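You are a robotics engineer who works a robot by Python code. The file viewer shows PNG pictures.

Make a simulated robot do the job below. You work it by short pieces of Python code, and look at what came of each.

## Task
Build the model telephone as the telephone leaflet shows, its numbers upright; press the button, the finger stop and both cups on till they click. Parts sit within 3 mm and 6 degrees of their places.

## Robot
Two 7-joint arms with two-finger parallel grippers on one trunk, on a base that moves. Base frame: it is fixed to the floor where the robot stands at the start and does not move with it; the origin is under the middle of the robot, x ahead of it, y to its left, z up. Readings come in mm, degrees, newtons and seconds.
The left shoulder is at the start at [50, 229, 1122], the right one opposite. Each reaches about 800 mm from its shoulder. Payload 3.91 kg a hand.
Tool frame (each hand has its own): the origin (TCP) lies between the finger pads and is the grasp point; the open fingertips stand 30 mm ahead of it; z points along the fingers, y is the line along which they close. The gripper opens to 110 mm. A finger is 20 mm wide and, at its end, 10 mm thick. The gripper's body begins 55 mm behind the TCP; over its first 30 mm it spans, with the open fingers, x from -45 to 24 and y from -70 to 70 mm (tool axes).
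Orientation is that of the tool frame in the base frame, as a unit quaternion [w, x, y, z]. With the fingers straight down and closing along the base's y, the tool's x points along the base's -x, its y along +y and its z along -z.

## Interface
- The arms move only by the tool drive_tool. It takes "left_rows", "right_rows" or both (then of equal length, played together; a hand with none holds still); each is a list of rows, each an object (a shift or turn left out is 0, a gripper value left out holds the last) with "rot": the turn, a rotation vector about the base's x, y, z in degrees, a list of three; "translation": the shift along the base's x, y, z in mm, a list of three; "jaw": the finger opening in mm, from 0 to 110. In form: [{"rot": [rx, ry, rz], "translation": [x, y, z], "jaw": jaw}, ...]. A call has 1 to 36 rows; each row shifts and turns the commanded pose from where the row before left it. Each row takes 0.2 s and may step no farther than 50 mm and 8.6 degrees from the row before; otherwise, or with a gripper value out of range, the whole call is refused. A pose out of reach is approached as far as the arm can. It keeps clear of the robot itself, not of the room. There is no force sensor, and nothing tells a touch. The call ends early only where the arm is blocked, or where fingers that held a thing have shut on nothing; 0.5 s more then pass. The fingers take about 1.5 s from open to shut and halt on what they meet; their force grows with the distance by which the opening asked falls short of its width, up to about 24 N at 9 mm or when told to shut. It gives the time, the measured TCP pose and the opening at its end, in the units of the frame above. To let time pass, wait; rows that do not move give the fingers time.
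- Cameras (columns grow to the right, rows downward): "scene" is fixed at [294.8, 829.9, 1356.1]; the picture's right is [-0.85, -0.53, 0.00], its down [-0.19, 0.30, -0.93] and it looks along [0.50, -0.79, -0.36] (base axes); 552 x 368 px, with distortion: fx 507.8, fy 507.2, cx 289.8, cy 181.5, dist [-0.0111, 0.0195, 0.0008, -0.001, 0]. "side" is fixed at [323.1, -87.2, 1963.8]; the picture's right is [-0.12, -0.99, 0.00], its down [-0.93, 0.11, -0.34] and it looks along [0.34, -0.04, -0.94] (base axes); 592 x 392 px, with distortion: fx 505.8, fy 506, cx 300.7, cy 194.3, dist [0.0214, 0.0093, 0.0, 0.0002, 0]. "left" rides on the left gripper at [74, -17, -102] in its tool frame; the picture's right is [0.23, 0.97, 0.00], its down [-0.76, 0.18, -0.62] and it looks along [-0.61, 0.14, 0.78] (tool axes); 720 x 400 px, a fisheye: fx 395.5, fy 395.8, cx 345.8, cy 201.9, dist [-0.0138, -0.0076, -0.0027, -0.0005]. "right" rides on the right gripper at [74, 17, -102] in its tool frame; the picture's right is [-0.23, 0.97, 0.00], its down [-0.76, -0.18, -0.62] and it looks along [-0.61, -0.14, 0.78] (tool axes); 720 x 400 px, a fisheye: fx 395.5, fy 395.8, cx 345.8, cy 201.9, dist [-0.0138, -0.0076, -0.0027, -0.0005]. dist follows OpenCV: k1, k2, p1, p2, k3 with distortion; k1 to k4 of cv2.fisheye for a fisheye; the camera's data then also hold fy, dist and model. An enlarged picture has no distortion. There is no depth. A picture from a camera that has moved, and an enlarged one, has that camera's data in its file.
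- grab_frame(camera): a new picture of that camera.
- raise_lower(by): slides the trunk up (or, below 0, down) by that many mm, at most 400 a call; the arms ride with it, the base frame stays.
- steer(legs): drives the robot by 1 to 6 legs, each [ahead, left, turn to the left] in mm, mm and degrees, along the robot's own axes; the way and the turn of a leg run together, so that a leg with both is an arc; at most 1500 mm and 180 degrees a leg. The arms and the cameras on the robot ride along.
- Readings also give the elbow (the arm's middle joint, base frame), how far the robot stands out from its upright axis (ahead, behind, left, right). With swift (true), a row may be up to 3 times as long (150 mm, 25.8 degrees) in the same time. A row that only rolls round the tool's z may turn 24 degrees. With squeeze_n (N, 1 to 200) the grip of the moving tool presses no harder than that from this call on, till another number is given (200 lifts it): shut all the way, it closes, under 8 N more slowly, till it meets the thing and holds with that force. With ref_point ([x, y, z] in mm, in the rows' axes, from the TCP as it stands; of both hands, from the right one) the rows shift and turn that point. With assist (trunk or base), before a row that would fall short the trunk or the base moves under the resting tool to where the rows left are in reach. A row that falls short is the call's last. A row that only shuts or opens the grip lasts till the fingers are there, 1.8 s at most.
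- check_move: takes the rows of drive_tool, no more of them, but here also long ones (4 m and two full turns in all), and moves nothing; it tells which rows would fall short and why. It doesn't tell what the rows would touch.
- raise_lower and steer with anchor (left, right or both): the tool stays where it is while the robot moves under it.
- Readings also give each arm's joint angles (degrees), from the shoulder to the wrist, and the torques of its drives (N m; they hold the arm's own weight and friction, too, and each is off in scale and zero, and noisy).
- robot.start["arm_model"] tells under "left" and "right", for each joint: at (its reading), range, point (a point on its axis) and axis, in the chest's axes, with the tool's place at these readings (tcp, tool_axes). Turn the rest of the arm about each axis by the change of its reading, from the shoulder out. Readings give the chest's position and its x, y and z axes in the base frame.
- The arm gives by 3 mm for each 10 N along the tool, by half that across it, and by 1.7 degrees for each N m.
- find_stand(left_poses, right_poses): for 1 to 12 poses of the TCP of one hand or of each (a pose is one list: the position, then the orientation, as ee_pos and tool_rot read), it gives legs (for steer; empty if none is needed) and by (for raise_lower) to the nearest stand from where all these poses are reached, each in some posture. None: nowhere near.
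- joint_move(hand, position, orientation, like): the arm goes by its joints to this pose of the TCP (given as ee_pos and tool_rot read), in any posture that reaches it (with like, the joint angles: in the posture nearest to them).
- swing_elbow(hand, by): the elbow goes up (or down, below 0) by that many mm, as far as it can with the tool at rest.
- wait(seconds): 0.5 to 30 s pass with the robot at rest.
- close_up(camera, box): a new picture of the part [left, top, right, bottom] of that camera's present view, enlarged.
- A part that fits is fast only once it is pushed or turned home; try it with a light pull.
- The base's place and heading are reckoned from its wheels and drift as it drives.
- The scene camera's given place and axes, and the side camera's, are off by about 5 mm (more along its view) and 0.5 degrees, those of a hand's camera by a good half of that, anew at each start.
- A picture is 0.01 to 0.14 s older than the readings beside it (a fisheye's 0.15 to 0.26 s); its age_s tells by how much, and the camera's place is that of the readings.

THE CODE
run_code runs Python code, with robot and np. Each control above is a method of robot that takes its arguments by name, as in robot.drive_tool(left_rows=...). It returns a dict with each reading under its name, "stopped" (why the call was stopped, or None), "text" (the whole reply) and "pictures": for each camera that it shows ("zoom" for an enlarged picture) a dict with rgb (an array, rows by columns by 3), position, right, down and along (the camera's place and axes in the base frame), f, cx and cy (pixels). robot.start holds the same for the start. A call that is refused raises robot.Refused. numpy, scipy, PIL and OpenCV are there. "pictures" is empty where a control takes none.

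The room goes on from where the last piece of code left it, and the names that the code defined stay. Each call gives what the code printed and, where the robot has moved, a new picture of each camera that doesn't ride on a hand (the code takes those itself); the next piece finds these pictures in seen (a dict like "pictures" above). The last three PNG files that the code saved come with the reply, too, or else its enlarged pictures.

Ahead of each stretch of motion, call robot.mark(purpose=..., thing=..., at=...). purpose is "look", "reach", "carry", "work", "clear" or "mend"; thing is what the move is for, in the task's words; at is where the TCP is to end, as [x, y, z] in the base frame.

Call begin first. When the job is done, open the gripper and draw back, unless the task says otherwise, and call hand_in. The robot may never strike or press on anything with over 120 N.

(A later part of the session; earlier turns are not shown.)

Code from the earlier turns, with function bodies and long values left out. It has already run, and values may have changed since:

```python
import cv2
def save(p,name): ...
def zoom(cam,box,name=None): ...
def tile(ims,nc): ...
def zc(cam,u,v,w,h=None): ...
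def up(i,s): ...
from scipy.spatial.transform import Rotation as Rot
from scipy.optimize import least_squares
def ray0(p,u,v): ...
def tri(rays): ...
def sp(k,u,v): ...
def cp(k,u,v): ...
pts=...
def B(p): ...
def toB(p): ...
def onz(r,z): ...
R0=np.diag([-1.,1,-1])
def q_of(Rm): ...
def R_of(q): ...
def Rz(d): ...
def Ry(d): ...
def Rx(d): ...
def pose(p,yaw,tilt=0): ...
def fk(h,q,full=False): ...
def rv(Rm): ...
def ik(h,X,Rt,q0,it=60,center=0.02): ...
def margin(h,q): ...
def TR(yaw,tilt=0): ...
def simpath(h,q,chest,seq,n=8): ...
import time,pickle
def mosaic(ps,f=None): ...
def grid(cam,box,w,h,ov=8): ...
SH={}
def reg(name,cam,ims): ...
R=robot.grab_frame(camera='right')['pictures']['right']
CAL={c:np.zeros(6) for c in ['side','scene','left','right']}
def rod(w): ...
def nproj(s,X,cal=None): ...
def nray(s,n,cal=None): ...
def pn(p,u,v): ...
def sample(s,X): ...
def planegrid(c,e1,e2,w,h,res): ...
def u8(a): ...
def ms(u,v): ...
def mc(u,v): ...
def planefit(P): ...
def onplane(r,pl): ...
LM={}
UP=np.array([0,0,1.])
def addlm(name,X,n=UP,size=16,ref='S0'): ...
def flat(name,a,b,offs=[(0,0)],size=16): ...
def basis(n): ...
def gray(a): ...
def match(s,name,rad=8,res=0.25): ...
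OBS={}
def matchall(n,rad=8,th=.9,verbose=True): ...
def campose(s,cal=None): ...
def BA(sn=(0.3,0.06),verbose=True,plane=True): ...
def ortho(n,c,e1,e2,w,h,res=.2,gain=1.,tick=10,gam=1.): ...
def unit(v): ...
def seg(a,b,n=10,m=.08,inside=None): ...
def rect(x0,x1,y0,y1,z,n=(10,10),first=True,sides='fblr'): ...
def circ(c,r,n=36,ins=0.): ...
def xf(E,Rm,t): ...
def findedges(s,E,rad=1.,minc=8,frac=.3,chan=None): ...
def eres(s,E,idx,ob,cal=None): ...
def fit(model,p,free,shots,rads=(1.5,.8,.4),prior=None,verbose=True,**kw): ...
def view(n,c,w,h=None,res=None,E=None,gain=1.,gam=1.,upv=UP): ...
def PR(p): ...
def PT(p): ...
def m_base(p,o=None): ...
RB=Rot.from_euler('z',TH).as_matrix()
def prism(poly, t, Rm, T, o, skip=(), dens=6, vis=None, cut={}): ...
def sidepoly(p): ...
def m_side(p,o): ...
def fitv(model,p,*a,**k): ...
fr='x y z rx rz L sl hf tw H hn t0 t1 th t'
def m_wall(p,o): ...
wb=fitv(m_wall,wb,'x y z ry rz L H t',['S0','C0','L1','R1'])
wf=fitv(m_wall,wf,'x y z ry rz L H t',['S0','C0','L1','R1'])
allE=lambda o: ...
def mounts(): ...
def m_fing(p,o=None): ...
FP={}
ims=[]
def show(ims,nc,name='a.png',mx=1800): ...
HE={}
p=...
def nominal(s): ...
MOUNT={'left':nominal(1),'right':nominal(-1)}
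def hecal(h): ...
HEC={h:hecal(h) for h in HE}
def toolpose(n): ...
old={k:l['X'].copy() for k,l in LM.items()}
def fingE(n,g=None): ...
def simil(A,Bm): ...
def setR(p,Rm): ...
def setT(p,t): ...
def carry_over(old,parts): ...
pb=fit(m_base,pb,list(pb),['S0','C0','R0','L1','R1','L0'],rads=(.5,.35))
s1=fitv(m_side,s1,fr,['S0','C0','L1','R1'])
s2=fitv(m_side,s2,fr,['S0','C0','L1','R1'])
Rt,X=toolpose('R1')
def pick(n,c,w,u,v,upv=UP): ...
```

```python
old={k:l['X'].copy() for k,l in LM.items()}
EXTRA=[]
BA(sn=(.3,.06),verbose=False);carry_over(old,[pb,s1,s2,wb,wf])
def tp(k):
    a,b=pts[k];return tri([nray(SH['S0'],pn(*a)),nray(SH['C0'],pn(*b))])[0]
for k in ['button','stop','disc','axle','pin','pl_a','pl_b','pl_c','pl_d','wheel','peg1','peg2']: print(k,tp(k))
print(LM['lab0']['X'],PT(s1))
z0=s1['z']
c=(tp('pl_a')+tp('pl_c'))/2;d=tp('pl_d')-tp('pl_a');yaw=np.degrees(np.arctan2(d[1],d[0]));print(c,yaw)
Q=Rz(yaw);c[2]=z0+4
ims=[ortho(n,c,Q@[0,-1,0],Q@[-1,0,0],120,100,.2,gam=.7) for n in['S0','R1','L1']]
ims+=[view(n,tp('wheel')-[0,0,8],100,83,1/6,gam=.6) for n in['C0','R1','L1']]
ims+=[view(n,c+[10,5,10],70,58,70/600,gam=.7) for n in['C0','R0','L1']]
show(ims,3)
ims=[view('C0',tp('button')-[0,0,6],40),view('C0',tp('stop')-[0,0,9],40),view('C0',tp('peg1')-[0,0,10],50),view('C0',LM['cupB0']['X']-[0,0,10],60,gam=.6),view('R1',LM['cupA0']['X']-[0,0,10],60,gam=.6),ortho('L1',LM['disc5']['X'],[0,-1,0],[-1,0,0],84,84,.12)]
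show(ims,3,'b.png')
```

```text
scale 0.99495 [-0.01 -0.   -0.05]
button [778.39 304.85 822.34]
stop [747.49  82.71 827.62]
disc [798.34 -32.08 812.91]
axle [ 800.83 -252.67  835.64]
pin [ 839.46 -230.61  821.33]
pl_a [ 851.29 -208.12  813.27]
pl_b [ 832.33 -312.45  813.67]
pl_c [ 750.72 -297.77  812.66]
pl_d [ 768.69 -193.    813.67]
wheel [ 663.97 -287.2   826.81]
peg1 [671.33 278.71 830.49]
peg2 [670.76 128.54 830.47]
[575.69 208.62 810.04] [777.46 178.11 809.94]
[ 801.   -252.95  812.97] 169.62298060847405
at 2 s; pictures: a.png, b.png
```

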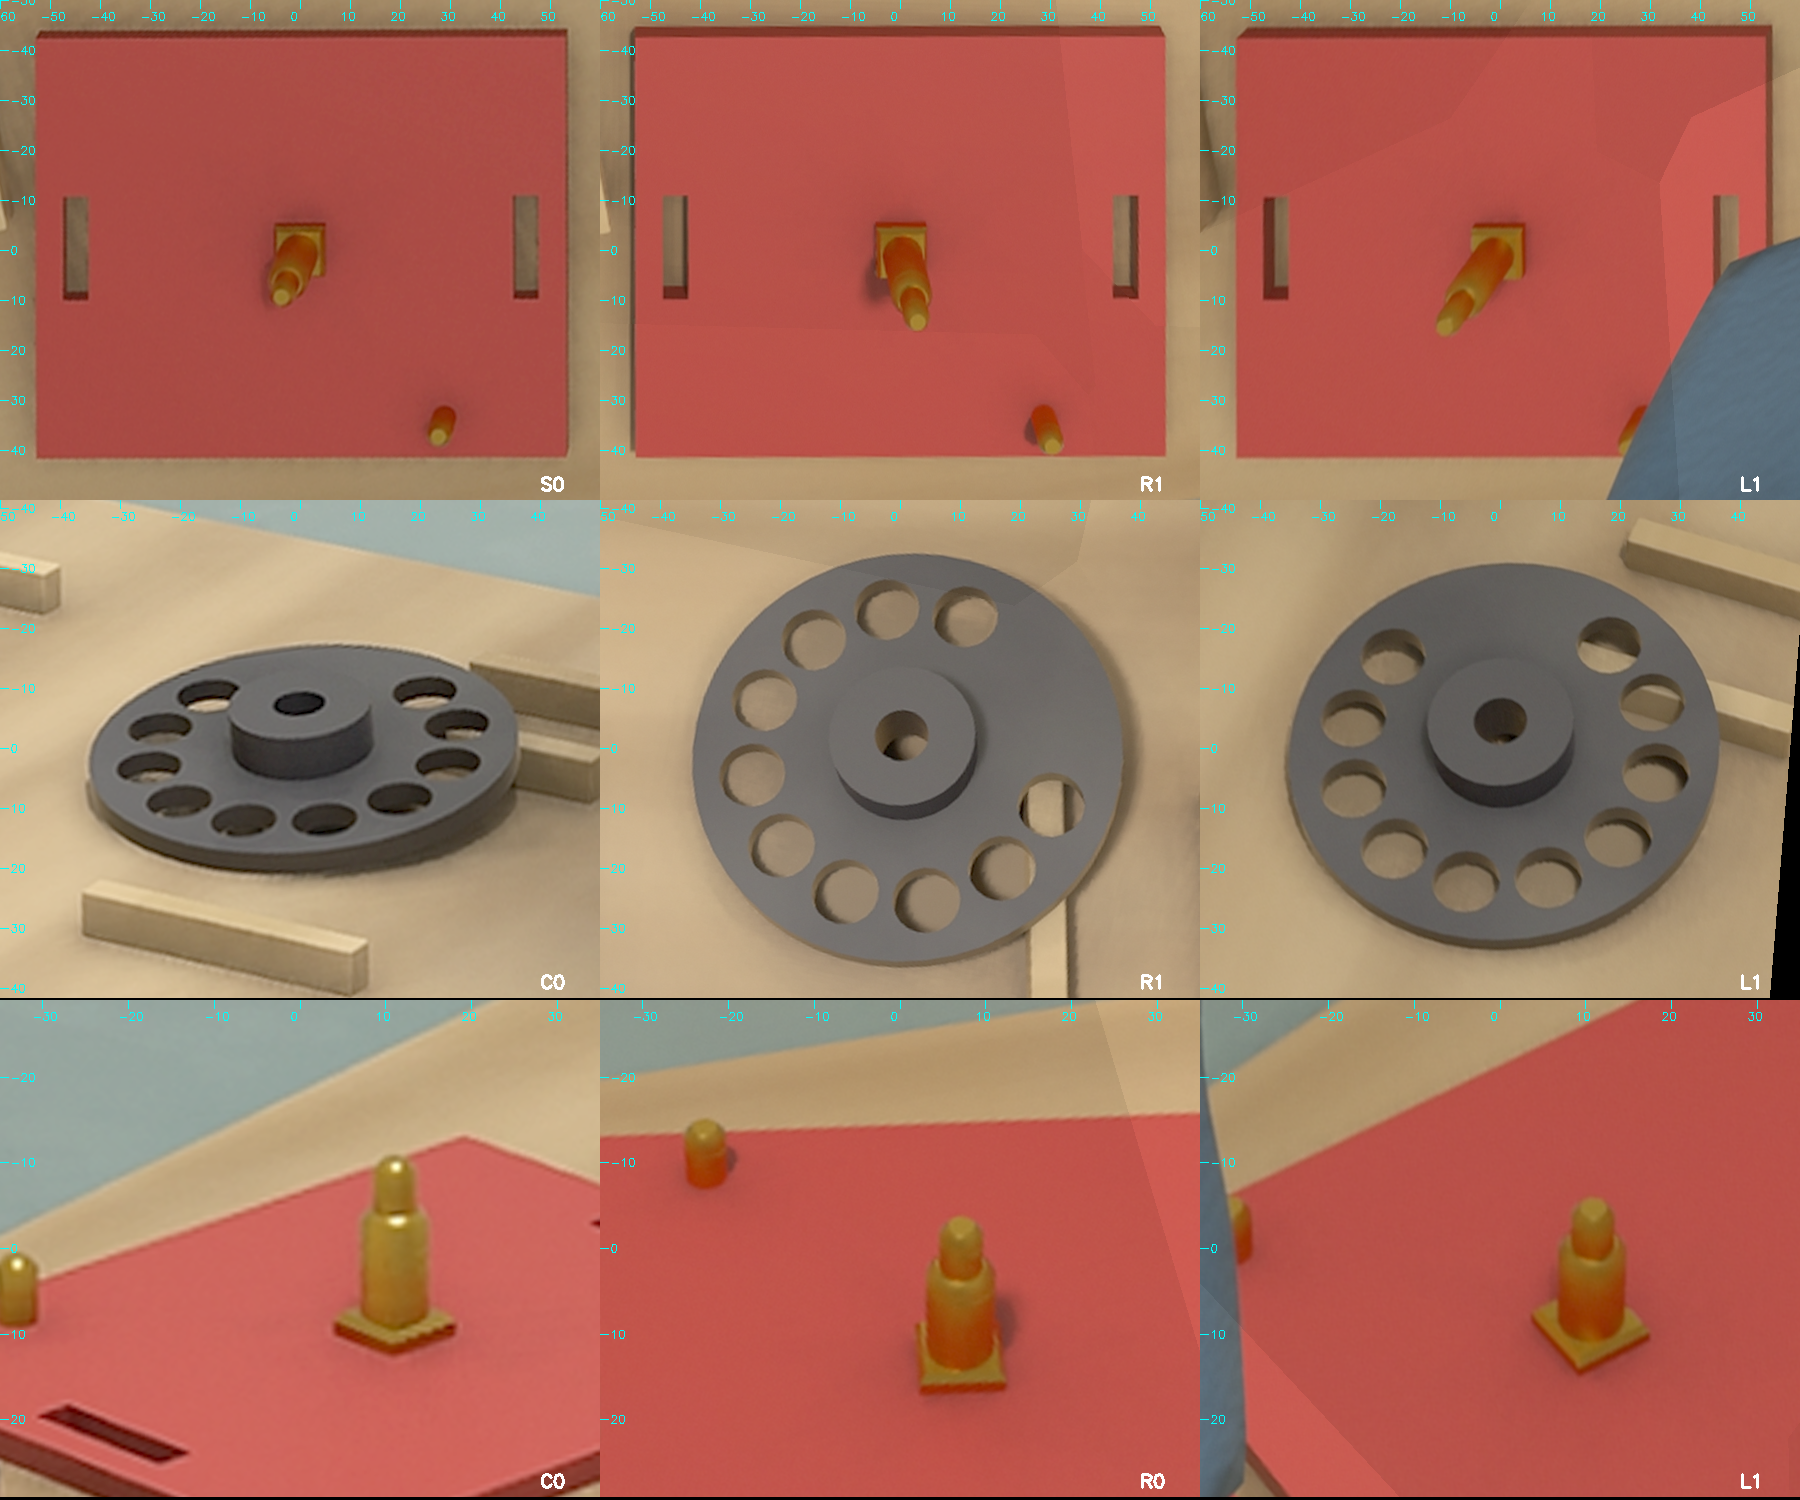

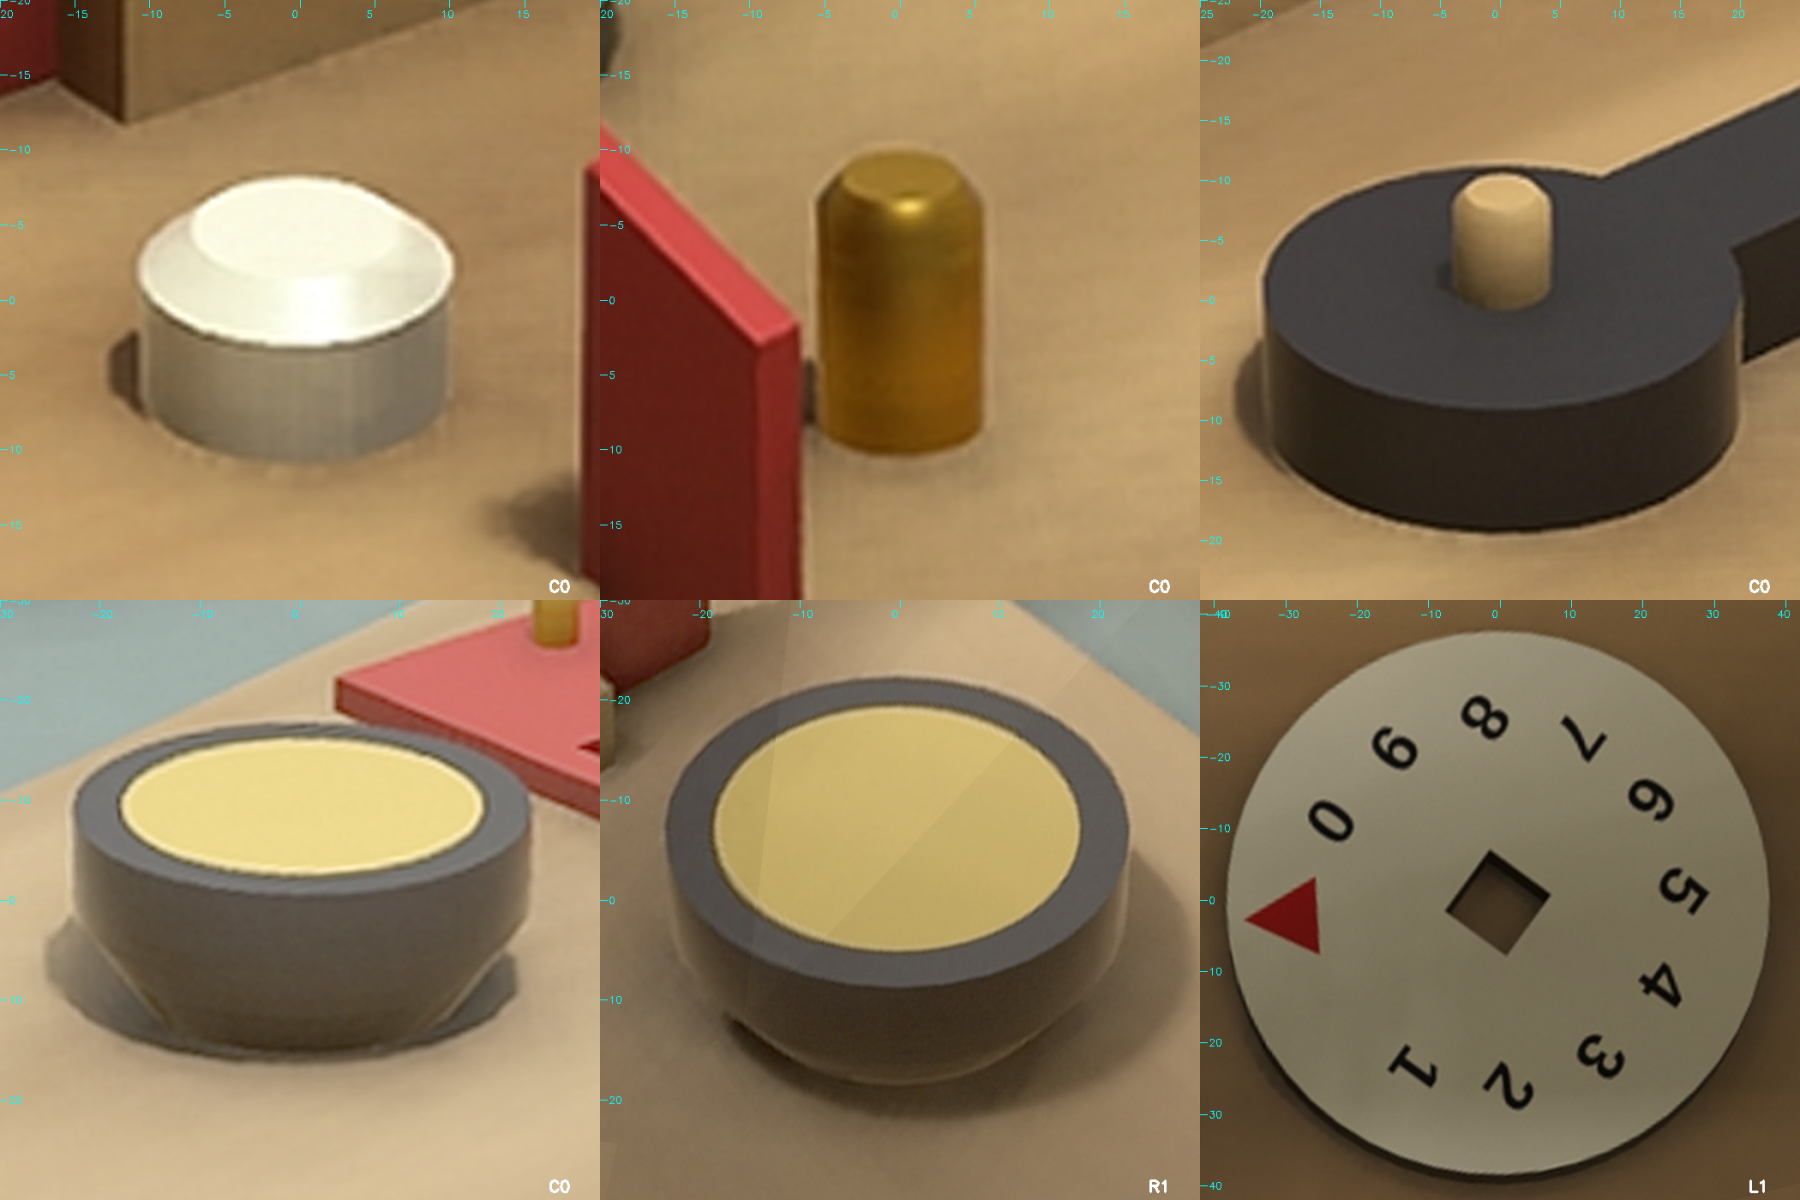

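```python
def hide(E,mask,oo):
    E=E.copy();E[~mask,:3]=oo*3;return E
def locam(p,o):
    v=p.get('vis') or (PR(p),PT(p));return v[0].T@(o-v[1])
def cyl(c,r,z0,z1,oo,n=4):
    d=oo[:2]-np.array(c[:2]);D=np.linalg.norm(d);a=np.arctan2(d[1],d[0]);b=np.arccos(min(r/D,.99));E=[]
    for s in(1,-1):
        q=np.array(c[:2])+r*np.array([np.cos(a+s*b),np.sin(a+s*b)]);E.append(seg([*q,z0],[*q,z1],n,m=.15))
    return np.vstack(E)
def nearc(c,r,oo,n=36,sgn=1):
    E=circ(c,r,n);e=(E[:,:2]-np.array(c[:2]))/r
    return hide(E,sgn*np.sum(e*unit(oo-E[:,:3])[:,:2],1)>.12,oo)
def m_plate(p,o):
    oo=PR(p).T@(o-PT(p))
    E=[rect(-p['a'],p['a'],-p['b'],p['b'],0,(14,16))]
    for s in(1,-1):
        e=rect(p['sx']-p['sa'],p['sx']+p['sa'],s*p['sy']-p['sb'],s*p['sy']+p['sb'],0,(5,2));e[:,6:]*=-1;E.append(e)
    E+=[cyl((p['ax'],0),p['r1'],4,14,oo),cyl((p['ax'],0),p['r2'],18,21,oo,2),cyl((p['px'],p['py']),p['r3'],.5,6,oo,3)]
    return xf(np.vstack(E),PR(p),PT(p))
pl=dict(x=801,y=-252.9,z=813.9,rx=0,ry=0,rz=169.6,a=42,b=53,sx=0,sy=45,sa=10.3,sb=2.5,ax=0,r1=4,r2=2.5,r3=2.5,px=-33.7,py=-28.3)
pl=fitv(m_plate,pl,list(pl),['S0','C0','R0','R1','L1'],rads=(1.2,.7,.4))
def m_disc(p,o=None):
    e=rect(-p['h'],p['h'],-p['h'],p['h'],0,(5,5));e[:,6:]*=-1
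    T=[(p['t1'],0,0),(p['t0'],p['tw'],0),(p['t0'],-p['tw'],0)]
    t=xf(np.vstack([seg(T[i],T[(i+1)%3],5,m=.2) for i in range(3)]),Rz(p['ta']-90),np.zeros(3))
    return xf(np.vstack([circ([0,0,0],p['r'],60,1),e,t]),PR(p),PT(p))
dc=dict(x=798.3,y=-32,z=812.5,rx=0,ry=0,rz=-126,r=38,h=5.3,t1=35.5,t0=25.2,tw=5.4,ta=-50)
dc=fit(m_disc,dc,list(dc),['S0','C0','R0','R1','L1'],rads=(1.2,.7,.4))
def m_wheel(p,o):
    oo=locam(p,o);E=[circ([0,0,0],p['r'],48,1),nearc([0,0,-p['t']],p['r'],oo,48),circ([0,0,p['hh']],p['rh'],24,1),circ([0,0,p['hh']],p['ri'],16,-1)]
    for k in range(10):
        a=np.radians(10+p['da']*k);E.append(circ([p['R']*np.sin(a),-p['R']*np.cos(a),0],p['rk'],10,-1))
    return xf(np.vstack(E),PR(p),PT(p))
wh=dict(x=663.5,y=-288,z=818,rx=-5,ry=2,rz=55,r=36,t=4,hh=8,rh=12,ri=4.3,da=30,R=25,rk=5.3)
wh=fitv(m_wheel,wh,'x y z rx ry rz',['S0','C0','R1','L1'],rads=(3,2,1.2),minc=5)
wh=fitv(m_wheel,wh,list(wh),['S0','C0','R1','L1'],rads=(1,.6,.4),minc=5)
def m_bar(p,o):
    oo=locam(p,o);o2=PR(p).T@(o-PT(p));h=p['h'];E=[]
    top=oo[2]>h/2;zt,zb=(h,0) if top else (0,h)
    for s in(1,-1):
        c=circ([0,s*p['d'],zt],p['r'],36,1);n=nearc([0,s*p['d'],zb],p['r'],oo)
        keep=s*np.sin(np.linspace(0,2*np.pi,36,endpoint=False)+.01)>-.85
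        E+=[c[keep],n[keep],seg([s*p['w'],-55,zt],[s*p['w'],55,zt],16,inside=[-s,0,0]),hide(seg([s*p['w'],-50,zb],[s*p['w'],50,zb],16),np.full(16,s*oo[0]>20),oo)]
        if p.get('pegs',1): E+=[cyl((0,s*p['d']),p['rp'],h+.5,h+7,o2)]
    return xf(np.vstack(E),PR(p),PT(p))
bar=dict(x=671,y=203.6,z=810,rx=0,ry=0,rz=-.2,h=11.5,d=75,r=20,w=8,rp=4)
bar=fitv(m_bar,bar,list(bar),['S0','C0','L0','R1','L1'],rads=(1.5,.8,.4),minc=5)
def m_cup(p,o):
    oo=PR(p).T@(o-PT(p))
    return xf(np.vstack([circ([0,0,p['hy']],p['ry_'],36),circ([0,0,p['h']],p['r'],36,1),cyl((0,0),p['r'],p['h']-8,p['h'],oo)]),PR(p),PT(p))
cups={}
for k in'AB':
    X=LM['cup%s0'%k]['X'];c=dict(x=X[0],y=X[1],z=809.95,rx=0,ry=0,rz=0,hy=20,h=19.5,ry_=18.2,r=23)
    cups[k]=fit(m_cup,c,'x y hy h ry_ r',['S0','C0','R1','L1'] if k=='A' else ['S0','C0','R1','R0','L0'],rads=(1.5,.8,.4),minc=5)
def m_knob(p,o):
    oo=PR(p).T@(o-PT(p));ov=locam(p,o)
    return xf(np.vstack([circ([0,0,p['h']],p['rt'],24,1),nearc([0,0,p['hs']],p['r'],ov,24),nearc([0,0,0],p['r'],ov,32),cyl((0,0),p['r'],0,p['hs'],oo,6)]),PR(p),PT(p))
bt=dict(x=778.4,y=304.8,z=809.95,rx=0,ry=0,rz=0,h=12,hs=9,rt=7.2,r=10.5)
bt=fitv(m_knob,bt,'x y h hs rt r',['S0','C0','R1','L1'],rads=(1.2,.7,.4),minc=5)
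st=dict(x=747.5,y=82.7,z=809.95,rx=0,ry=0,rz=0,h=18,hs=16,rt=4,r=5.6)
st=fitv(m_knob,st,'x y h rt r',['S0','C0','R0','R1','L1'],rads=(1.2,.7,.4),minc=5)
allE=lambda o:np.vstack([m_plate(pl,o),m_disc(dc),m_wheel(wh,o),m_bar(bar,o),m_cup(cups['A'],o),m_cup(cups['B'],o),m_knob(bt,o),m_knob(st,o)])
show([view('R1',[735,-265,815],240,E=allE,res=.27),view('L1',[750,100,815],340,E=allE,res=.38)],2)
```

```text
x=800.61(0.02) y=-252.70(0.02) z=813.89(0.03) rx=0.02(0.03) ry=0.04(0.07) rz=169.77(0.03) a=42.04(0.04) b=53.03(0.02) sx=-0.03(0.04) sy=45.01(0.02) sa=10.35(0.04) sb=2.55(0.02) ax=-0.14(0.11) r1=3.97(0.04) r2=2.46(0.07) r3=2.52(0.03) px=-34.27(0.08) py=-28.57(0.05)
    S0:105/0.03 C0:104/0.06 R0:106/0.06 R1:106/0.08 L1:88/0.03
x=798.23(0.02) y=-31.96(0.01) z=812.88(0.02) rx=-0.07(0.04) ry=-0.09(0.05) rz=-126.11(0.32) r=37.97(0.01) h=5.33(0.02) t1=35.68(0.17) t0=25.36(0.04) tw=5.43(0.09) ta=-49.94(0.33)
    S0:95/0.02 C0:95/0.03 R0:73/0.02 R1:40/0.06 L1:95/0.02
x=663.62(0.01) y=-288.13(0.02) z=818.98(0.02) rx=-8.27(0.04) ry=0.51(0.06) rz=57.42(0.06)
    S0:200/0.19 C0:199/0.24 R1:197/0.23 L1:202/0.16
x=663.64(0.02) y=-288.16(0.02) z=818.95(0.03) rx=-8.20(0.06) ry=0.78(0.07) rz=57.39(0.09) r=35.99(0.02) t=4.04(0.07) hh=8.06(0.05) rh=11.99(0.02) ri=4.32(0.03) da=30.00(0.02) R=25.99(0.02) rk=5.47(0.01)
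    S0:183/0.04 C0:188/0.11 R1:194/0.13 L1:201/0.05
x=670.93(0.01) y=203.58(0.01) z=809.93(0.03) rx=-0.05(0.01) ry=-0.02(0.06) rz=-0.27(0.01) h=11.94(0.03) d=74.93(0.01) r=19.92(0.01) w=8.03(0.01) rp=4.00(0.02)
    S0:143/0.03 C0:146/0.03 L0:146/0.02 R1:144/0.04 L1:141/0.04
x=816.18(0.02) y=69.09(0.02) hy=20.00(0.03) h=19.89(0.04) ry_=18.00(0.02) r=22.92(0.02)
    S0:76/0.02 C0:43/0.02 R1:78/0.03 L1:79/0.11
x=806.57(0.02) y=-145.91(0.01) hy=20.10(0.03) h=19.95(0.03) ry_=18.01(0.01) r=22.93(0.02)
    S0:77/0.03 C0:79/0.03 R1:74/0.03 R0:79/0.03 L0:78/0.04
x=778.55(0.03) y=305.05(0.02) h=11.87(0.03) hs=8.87(0.05) rt=6.96(0.02) r=10.52(0.03)
    S0:56/0.03 C0:52/0.04 R1:57/0.05 L1:33/0.07
x=747.20(0.02) y=83.00(0.02) h=17.97(0.04) rt=3.94(0.02) r=5.54(0.02)
    S0:52/0.04 C0:54/0.03 R0:49/0.14 R1:54/0.09 L1:50/0.05
at 2 s; pictures: a.png
```

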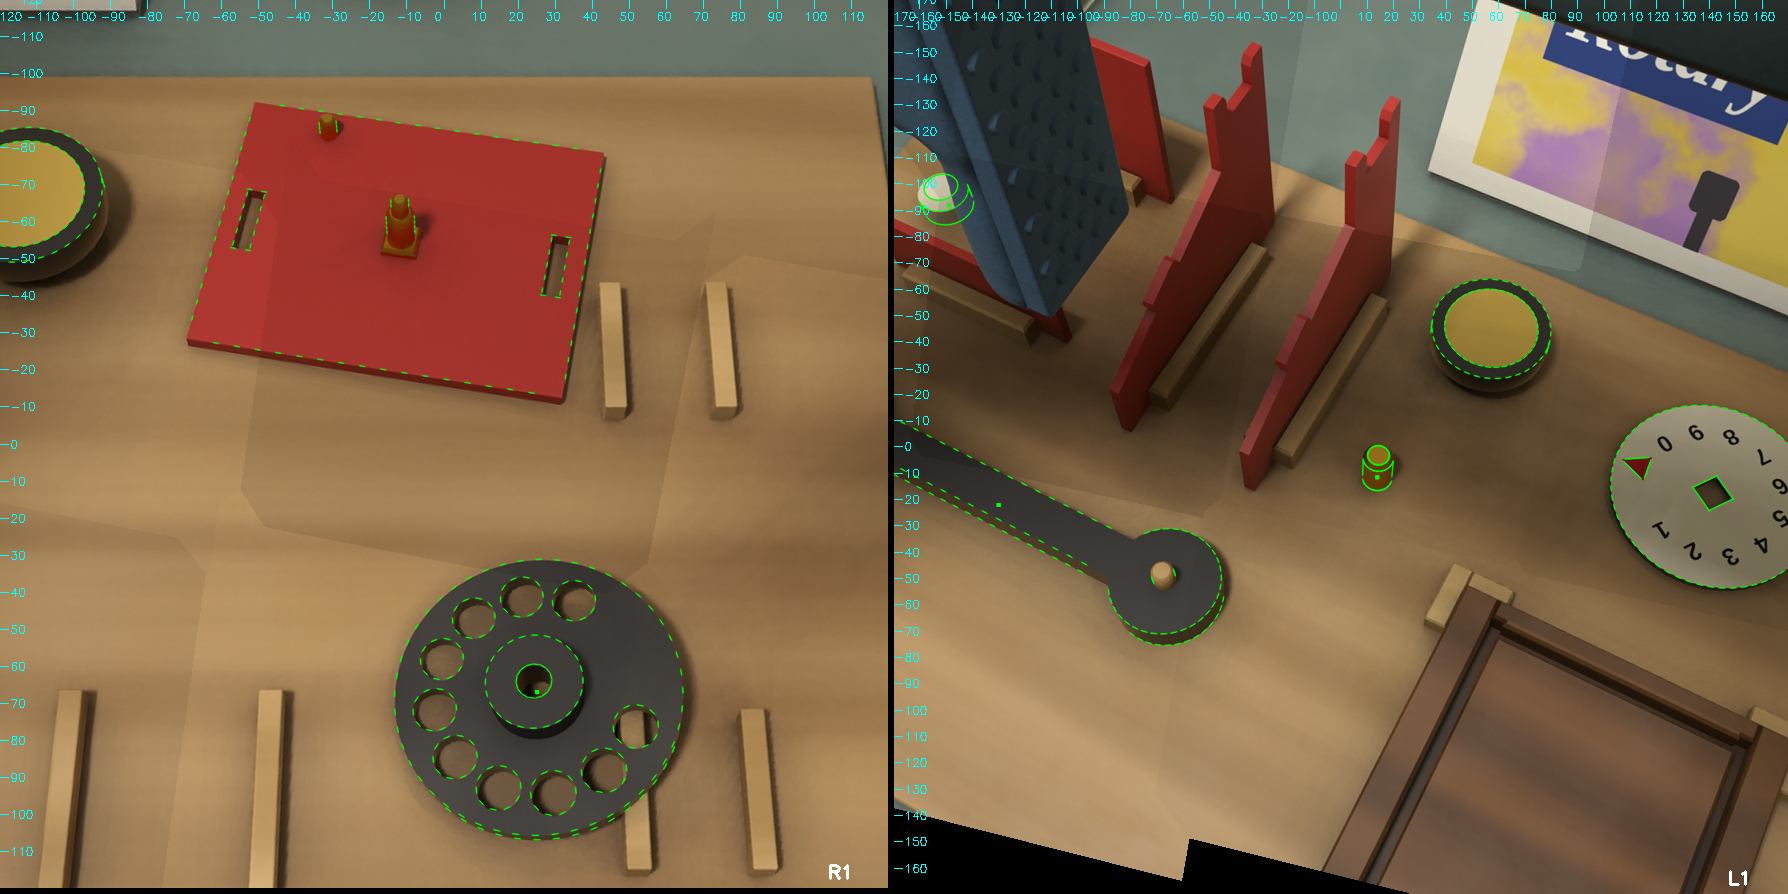

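```python
for s in(s1,s2): s.update(L=115,sl=25,hf=30,tw=34,H=100,hn=88,th=6,t=4.05,t0=33.3,t1=53.3)
pl.update(a=42,b=53,sx=0,sy=45,sa=10.35,sb=2.55,ax=0,r1=4,r2=2.5,r3=2.5)
dc.update(r=38,h=5.33,ta=-50);wh.update(r=36,t=4,hh=8,rh=12,ri=4.32,R=26,rk=5.5,da=30);bar.update(h=12,d=75,r=19.95,w=8.03,rp=4)
for c in cups.values(): c.update(hy=20.1,h=20,ry_=18,r=22.95)
bt.update(h=12,hs=9,rt=7,r=10.5);st.update(h=18,rt=4,r=5.5)
P6='x y z rx ry rz'.split()
OBJ={'base':(m_base,pb),'s1':(m_side,s1),'s2':(m_side,s2),'wb':(m_wall,wb),'wf':(m_wall,wf),'pl':(m_plate,pl),'dc':(m_disc,dc),'wh':(m_wheel,wh),'bar':(m_bar,bar),'cA':(m_cup,cups['A']),'cB':(m_cup,cups['B']),'bt':(m_knob,bt),'st':(m_knob,st)}
def jointBA(shots,free,rad=.45):
    keys=[('n_'+n if SH[n]['cam'] in('left','right') else SH[n]['cam']) for n in shots]
    cnt={}
    for n in shots:
        for k in OBS[n]: cnt[k]=cnt.get(k,0)+1
    ls=[k for k in LM if cnt.get(k,0)>=2];li={k:i for i,k in enumerate(ls)}
    D={n:(np.array([li[k] for k in OBS[n] if k in li],int),unit(np.array([np.r_[OBS[n][k],1] for k in OBS[n] if k in li]))) for n in shots}
    os_={n:campose(SH[n])[1] for n in shots}
    PP={k:dict(OBJ[k][1],vis=(PR(OBJ[k][1]),PT(OBJ[k][1]))) for k in free}
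    F={(k,n):findedges(SH[n],OBJ[k][0](PP[k],os_[n]),rad) for k in free for n in shots}
    x0=np.concatenate([CAL[k] for k in keys]+[LM[k]['X'] for k in ls]+[[PP[k][a] for a in free[k]] for k in free])
    nc=6*len(keys);nl=3*len(ls);cache={}
    def un(x):
        cal=dict(CAL);cal.update({k:x[6*i:6*i+6] for i,k in enumerate(keys)});i=nc+nl;Q={}
        for k in free: Q[k]=tuple(x[i:i+len(free[k])]);i+=len(free[k])
        return cal,x[nc:nc+nl].reshape(-1,3),Q
    def f(x):
        cal,X,Q=un(x);r=[(x-x0)*1e-3]
        for n in shots:
            Rc,o=campose(SH[n],cal);r.append(2*np.cross((X[D[n][0]]-o)@Rc,D[n][1]).ravel())
            for k in free:
                if (k,n,Q[k]) not in cache: cache[(k,n,Q[k])]=OBJ[k][0](dict(PP[k],**dict(zip(free[k],Q[k]))),os_[n])
                r.append(eres(SH[n],cache[(k,n,Q[k])],*F[k,n],cal))
        return np.concatenate(r)
    sol=least_squares(f,x0,loss='cauchy',f_scale=.1,x_scale='jac',max_nfev=15)
    cal,X,Q=un(sol.x)
    for k in keys: print(k,cal[k]-CAL[k])
    CAL.update({k:np.array(v) for k,v in cal.items()})
    for k in ls: LM[k]['X']=X[li[k]].copy()
    for k in free: OBJ[k][1].update(zip(free[k],map(float,Q[k])));print(k,dict(zip(free[k],np.round(Q[k],2).tolist())))
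    print('median',np.median(np.abs(sol.fun[len(x0):])))
pb=fit(m_base,pb,list(pb),['S0','C0','R0','L1','R1','L0'],rads=(.5,.35),verbose=False);OBJ['base']=(m_base,pb)
pb.update(x=650.1,y=-26.75,z=826,rx=0,ry=0,rz=0)
for p in(s1,s2,wb,wf,bar,bt,st,cups['A'],cups['B']): p.update(z=810,rx=0,ry=0)
pl.update(z=814,rx=0,ry=0);dc.update(z=813,rx=0,ry=0)
t=time.time()
jointBA(['S0','C0','R0','L0','R1','L1'],{'base':'z if ib iw ow W L ob of gf gb'.split(),'s1':'x y rz'.split(),'s2':'x y rz'.split(),'wb':'x y rz L H t'.split(),'wf':'x y rz L H t'.split(),'pl':'x y rz px py'.split(),'dc':'x y z rz'.split(),'wh':P6,'bar':'x y rz'.split(),'cA':['x','y'],'cB':['x','y'],'bt':['x','y'],'st':['x','y']})
print(time.time()-t)
Rt,X=toolpose('R1')
p=dict(R0=Rt,X0=X,x=0,y=0,z=0,rx=0,ry=0,rz=0,g=110,d=.3,w=19.8,w2=19.8)
show([view('R1',X+Rt@[0,-55,10],60,E=m_fing(p),gam=.6),view('R1',X+Rt@[0,55,10],60,E=m_fing(p),gam=.6),view('C1',X,100,E=m_fing(p),gam=.6),view('S1',X+Rt@[0,55,10],60,E=m_fing(p),gam=.6)],2)
```

```text
side [ 1.55 -0.74 -0.91 -0.03 -0.08  0.01]
scene [-0.35 -0.29 -1.11 -0.01  0.01  0.01]
n_R0 [-0.23 -0.75 -0.16  0.06 -0.02  0.04]
n_L0 [-0.71 -0.11  0.15  0.03 -0.04  0.01]
n_R1 [ 0.1  -0.58 -0.16  0.06 -0.01  0.04]
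n_L1 [ 0.05 -0.26  0.45  0.03  0.03  0.01]
base {'z': 825.94, 'if': -44.85, 'ib': 53.6, 'iw': 41.75, 'ow': 48.27, 'W': 59.04, 'L': 66.66, 'ob': 60.15, 'of': -51.37, 'gf': -56.59, 'gb': 61.37}
s1 {'x': 777.43, 'y': 178.28, 'rz': 0.03}
s2 {'x': 777.42, 'y': 123.27, 'rz': -0.02}
wb {'x': 825.0, 'y': 263.28, 'rz': 0.04, 'L': 84.49, 'H': 79.59, 't': 3.85}
wf {'x': 744.97, 'y': 263.35, 'rz': -0.02, 'L': 84.41, 'H': 30.6, 't': 3.85}
pl {'x': 800.48, 'y': -252.69, 'rz': 169.77, 'px': -34.15, 'py': -28.58}
dc {'x': 798.17, 'y': -31.94, 'z': 812.94, 'rz': -126.04}
wh {'x': 663.56, 'y': -288.24, 'z': 819.02, 'rx': -8.18, 'ry': 0.8, 'rz': 57.39}
bar {'x': 670.83, 'y': 203.8, 'rz': -0.24}
cA {'x': 816.13, 'y': 69.2}
cB {'x': 806.49, 'y': -145.94}
bt {'x': 778.48, 'y': 305.38}
st {'x': 747.15, 'y': 83.09}
median 0.036732926152183154
20.164662837982178
at 2 s; pictures: a.png
```

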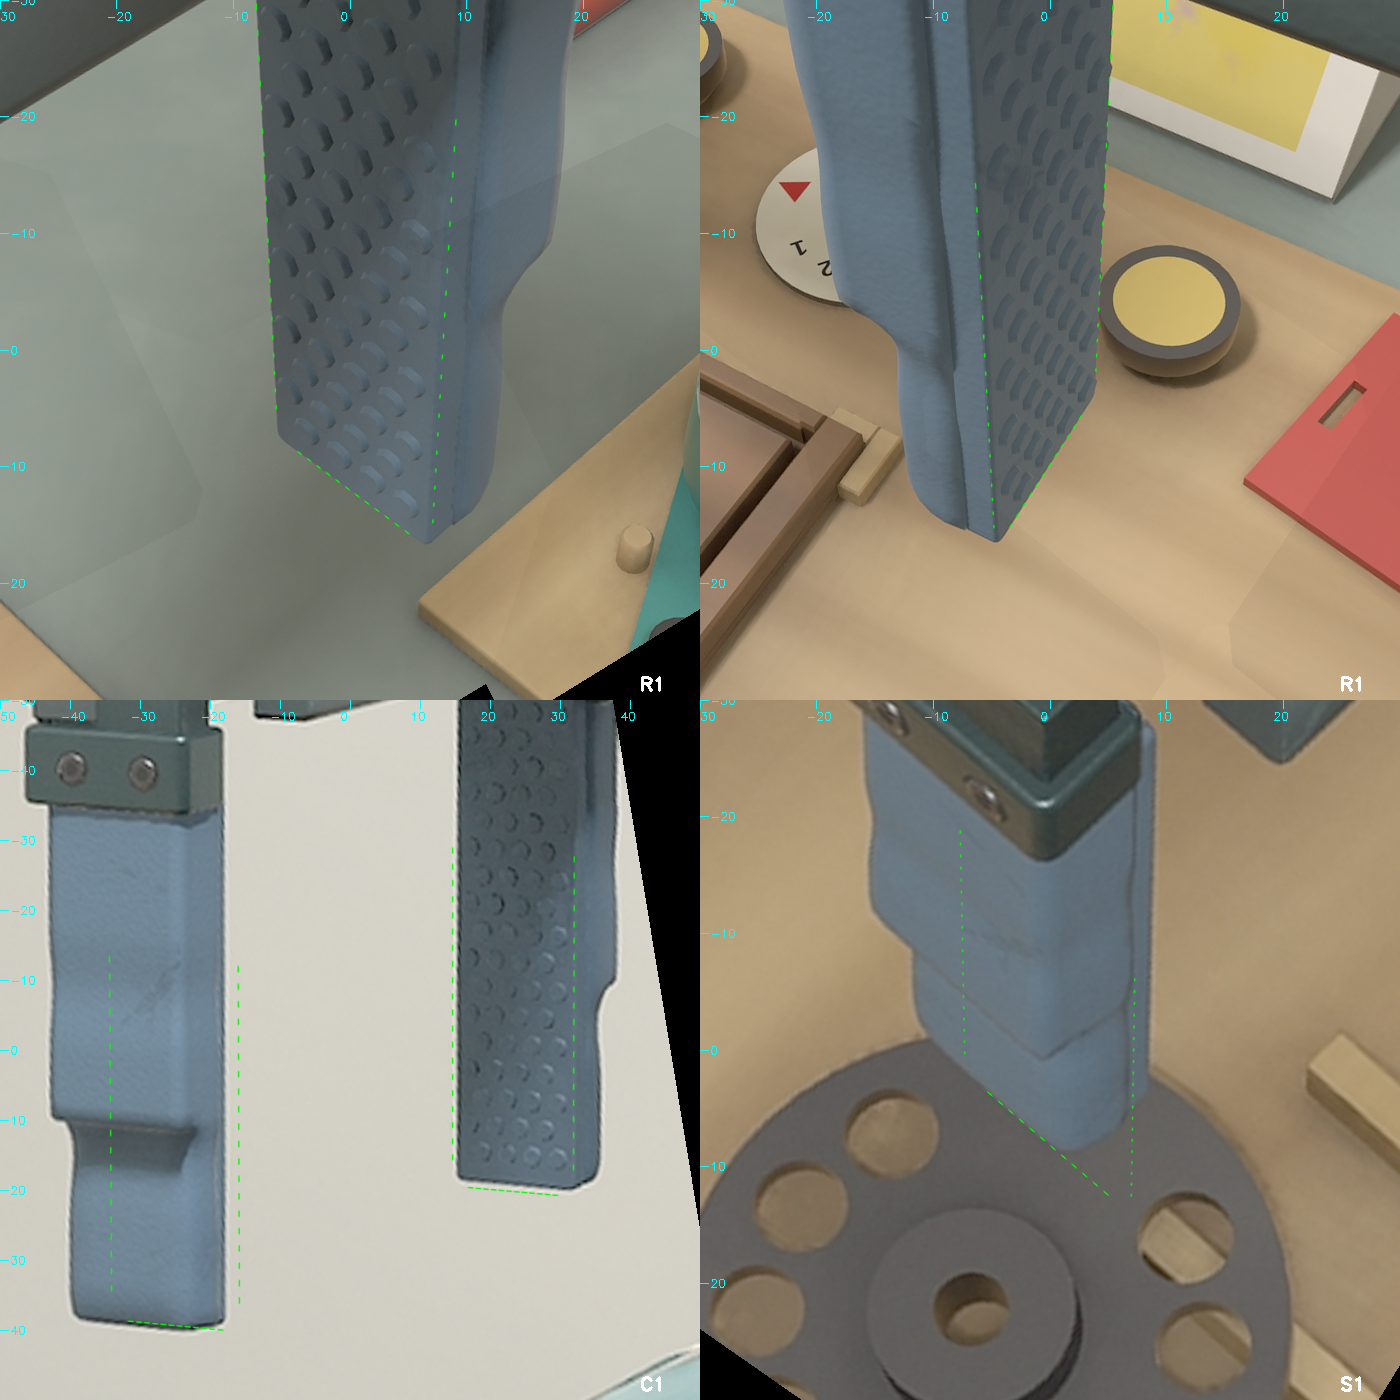

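```python
last=robot.wait(seconds=0.5);print(last['text'])
R2=robot.grab_frame(camera='right')['pictures']['right']
print({k:v for k,v in R2.items() if k!='rgb'})
d=np.abs(R2['rgb'].astype(int)-R['rgb']).mean();print(d)
reg('C2','scene',grid('scene',[462,40,552,135],90,60));reg('S2','side',grid('side',[465,225,561,289],96,64))
show([R,R2,view('C2',X,100,E=m_fing(p),gam=.6),view('S2',X+Rt@[0,55,10],60,E=m_fing(p),gam=.6)],2)
```

```text
clock: 2.0
left_ee_pos: [588.0, -213.3, 1126.3]
left_tool_rot: [0.001, 0.179, 0.984, 0.0]
left_finger_gap: 110.1
left_joint angles: [108.0, 13.4, -77.0, 87.0, -72.7, 107.4, -101.7]
left_joint torques: [13.53, 1.46, 6.25, -1.94, 0.08, -0.04, -0.02]
left_elbow: [613.3, 71.9, 1220.9]
right_ee_pos: [449.1, -482.5, 1126.9]
right_tool_rot: [0.0, 0.18, 0.984, -0.001]
right_finger_gap: 109.8
right_joint angles: [-18.7, 129.4, 36.2, 108.4, -51.3, 88.5, -143.0]
right_joint torques: [6.53, 8.52, 3.46, -5.66, -0.02, 0.14, -0.1]
right_elbow: [156.1, -550.5, 1309.8]
trunk travel left (down, up): [-342.0, 161.0]
robot x, y, heading: [196.7, -73.3, -20.6]
stands out: [461.0, 295.0, 345.0, 536.0]
chest position: [195.4, -73.3, 1122.7]
chest axes: [[0.9358, -0.3526, 0.0002], [0.3526, 0.9358, -0.0001], [-0.0002, 0.0002, 1.0]]
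{'position': array([ 385.9, -439.7, 1229.9]), 'right': array([0.56, 0.83, 0.  ]), 'down': array([ 0.65, -0.43,  0.62]), 'along': array([ 0.52, -0.35, -0.78]), 'f': 395.5, 'cx': 345.8, 'cy': 201.9, 'fy': 395.8, 'dist': array([-0.01, -0.01, -0.  , -0.  ]), 'model': 'fisheye', 'age_s': 0.24}
12.98409375
at 2 s; pictures: scene, side, a.png
```

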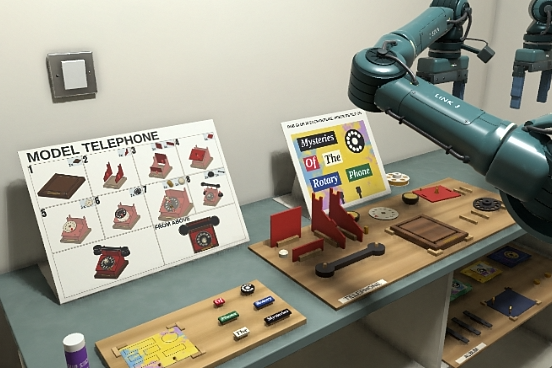

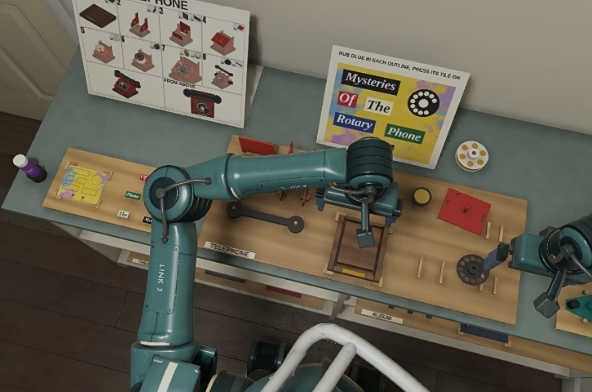

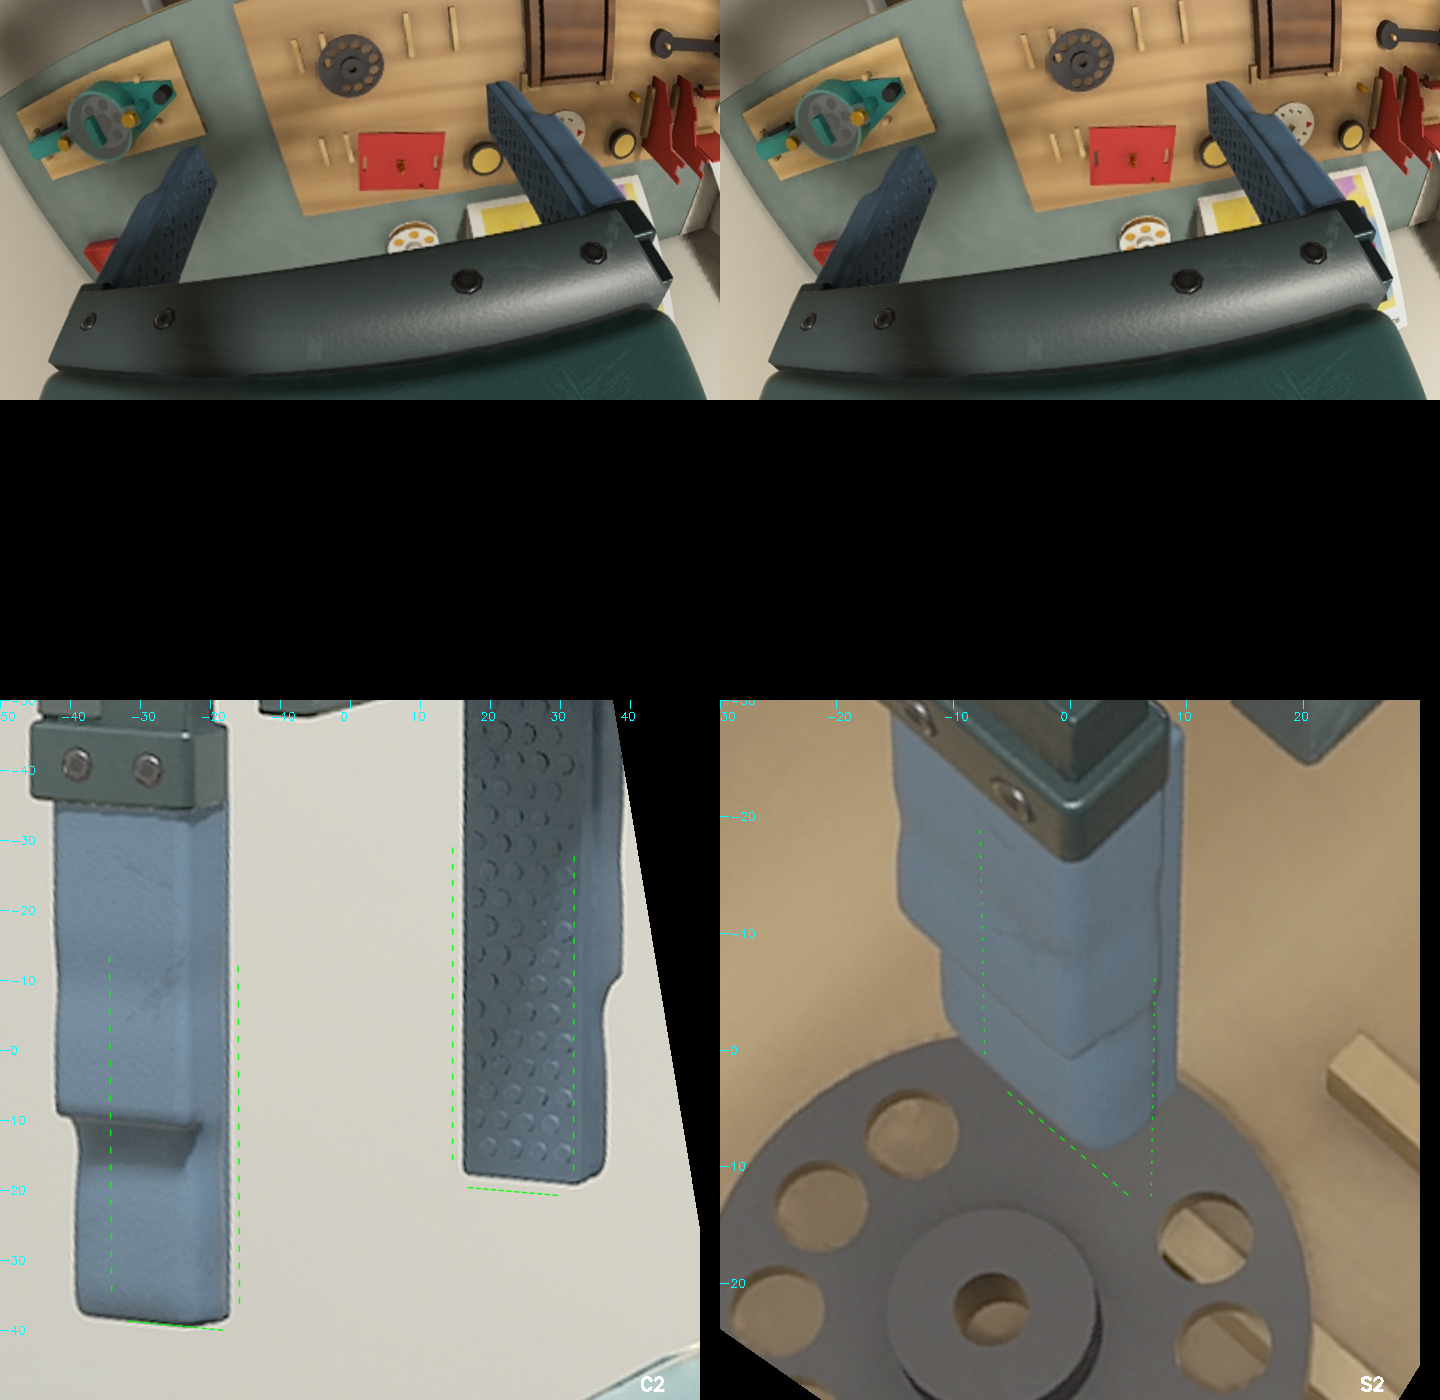

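```python
for n,s in SH.items(): s['P']=campose(s)
FIX={'side':SH['S0']['P'],'scene':SH['C0']['P']}
d=CAL['st0'];Q=rod([0,0,d[2]])
WR=Q@RB.T;WT=np.r_[d[:2],0]          # world = WR@base+WT
def toW(p): return WR@np.array(p,float)+WT
def fromW(p): return WR.T@(np.array(p,float)-WT)
def campose(s,cal=None): return s['P'] if cal is None else cal
def reg(name,cam,ims):
    p=ims[0];s=dict(name=name,cam=cam,ims=ims,read={k:v for k,v in last.items() if k not in('pictures','text','arm_model')})
    if cam in FIX: s['P']=FIX[cam]
    else:
        Rc=np.array([p['right'],p['down'],p['along']]).T;U,_,Vt=np.linalg.svd(Rc);Rc=U@Vt
        Rt=Rc@MOUNT[cam][0].T;X=np.array(p['position'])-Rt@MOUNT[cam][1];s['tb']=(Rt,X)
        Rt=WR@Rt;X=toW(X);s['P']=(Rt@HE[cam][0],X+Rt@HE[cam][1])
    SH[name]=s;return s
STATIC=set(OBJ)
def staticE(o,keys=None): return np.vstack([OBJ[k][0](OBJ[k][1],o) for k in sorted(keys or STATIC)])
def localize(n,rads=(3,1.5,.8,.4),lrad=6,keys=None,verbose=True):
    s=SH[n];X0=toolpose(n)[1];Rs=s['P'][0]
    for it,rad in enumerate(rads):
        R0_,o0=s['P']
        if it in(0,len(rads)-1):
            M={k:match(s,k,lrad if it==0 else 1.5) for k,l in LM.items() if l['alive']};M={k:r[0] for k,r in M.items() if r and r[1]>.93}
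            XL=np.array([LM[k]['X'] for k in M]).reshape(-1,3);DL=unit(np.array([np.r_[M[k],1] for k in M]).reshape(-1,3))
        E=staticE(o0,keys);F=findedges(s,E,rad)
        def mk(x): Q=rod(x[3:]);return Q@R0_,X0+Q@(o0-X0)+x[:3]
        def f(x):
            P=mk(x);return np.r_[eres(s,E,*F,P),2*np.cross((XL-P[1])@P[0],DL).ravel(),x*[.03,.03,.03,.15,.15,.15]]
        sol=least_squares(f,np.zeros(6),loss='cauchy',f_scale=rad/4);s['P']=mk(sol.x)
    Rt,X=toolpose(n);sd=.12*np.sqrt(np.diag(np.linalg.inv(sol.jac.T@sol.jac)))
    s['q']=np.median(np.abs(eres(s,E,*F)))
    if verbose: print(n,'lm',len(M),'edges',len(F[0]),'med %.3f'%s['q'],'TCP',X,'ang',Rot.from_matrix(Rt@R0.T).as_euler('XYZ',degrees=True),'corr',X-X0,np.degrees(rv(s['P'][0]@Rs.T)),'sd',sd)
    return Rt,X
reg('R2','right',grid('right',[230,0,720,210],110,110,ov=10));reg('L2','left',grid('left',[30,0,720,290],110,110,ov=10))
for n in['R2','L2']: localize(n,rads=(6,3,1.5,.8,.4),lrad=10)
Rt,X=toolpose('R2')
p=dict(R0=Rt,X0=X,x=0,y=0,z=0,rx=0,ry=0,rz=0,g=110,d=.3,w=19.8,w2=19.8)
SH['R2']['ims']+=SH['R1']['ims'][-4:]
p=fit(m_fing,p,'x y z rx ry rz w w2 d',['R2','C2','S2'],rads=(1,.5,.3),minc=4,prior=dict(rx=.3,ry=.3,rz=.3));FP['R2']=p
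show([view('R2',X+Rt@[0,-55,10],60,E=m_fing(p),gam=.6),view('R2',X+Rt@[0,55,10],60,E=m_fing(p),gam=.6),view('C2',X,100,E=m_fing(p),gam=.6),view('S2',X+Rt@[0,55,10],60,E=m_fing(p),gam=.6)],2)
```

```text
R2 lm 3 edges 1242 med 0.031 TCP [ 595.82 -291.42 1130.64] ang [-0.02 -0.03  0.13] corr [-0.58 -0.02  3.03] [-0.07  0.02  0.15] sd [0.05 0.03 0.05 0.01 0.01 0.  ]
L2 lm 27 edges 1149 med 0.038 TCP [ 631.77    8.57 1129.74] ang [-0.09 -0.07  0.22] corr [-0.92 -0.96  3.44] [-0.06 -0.1   0.4 ] sd [0.04 0.02 0.02 0.   0.01 0.  ]
x=-0.43(0.05) y=-0.00(0.08) z=0.11(0.11) rx=0.02(0.07) ry=-0.05(0.11) rz=-0.37(0.06) w=20.00(0.12) w2=20.14(0.13) d=0.33(0.06)
    R2:80/0.02 C2:42/0.02 S2:13/0.20
at 2 s; pictures: a.png
```

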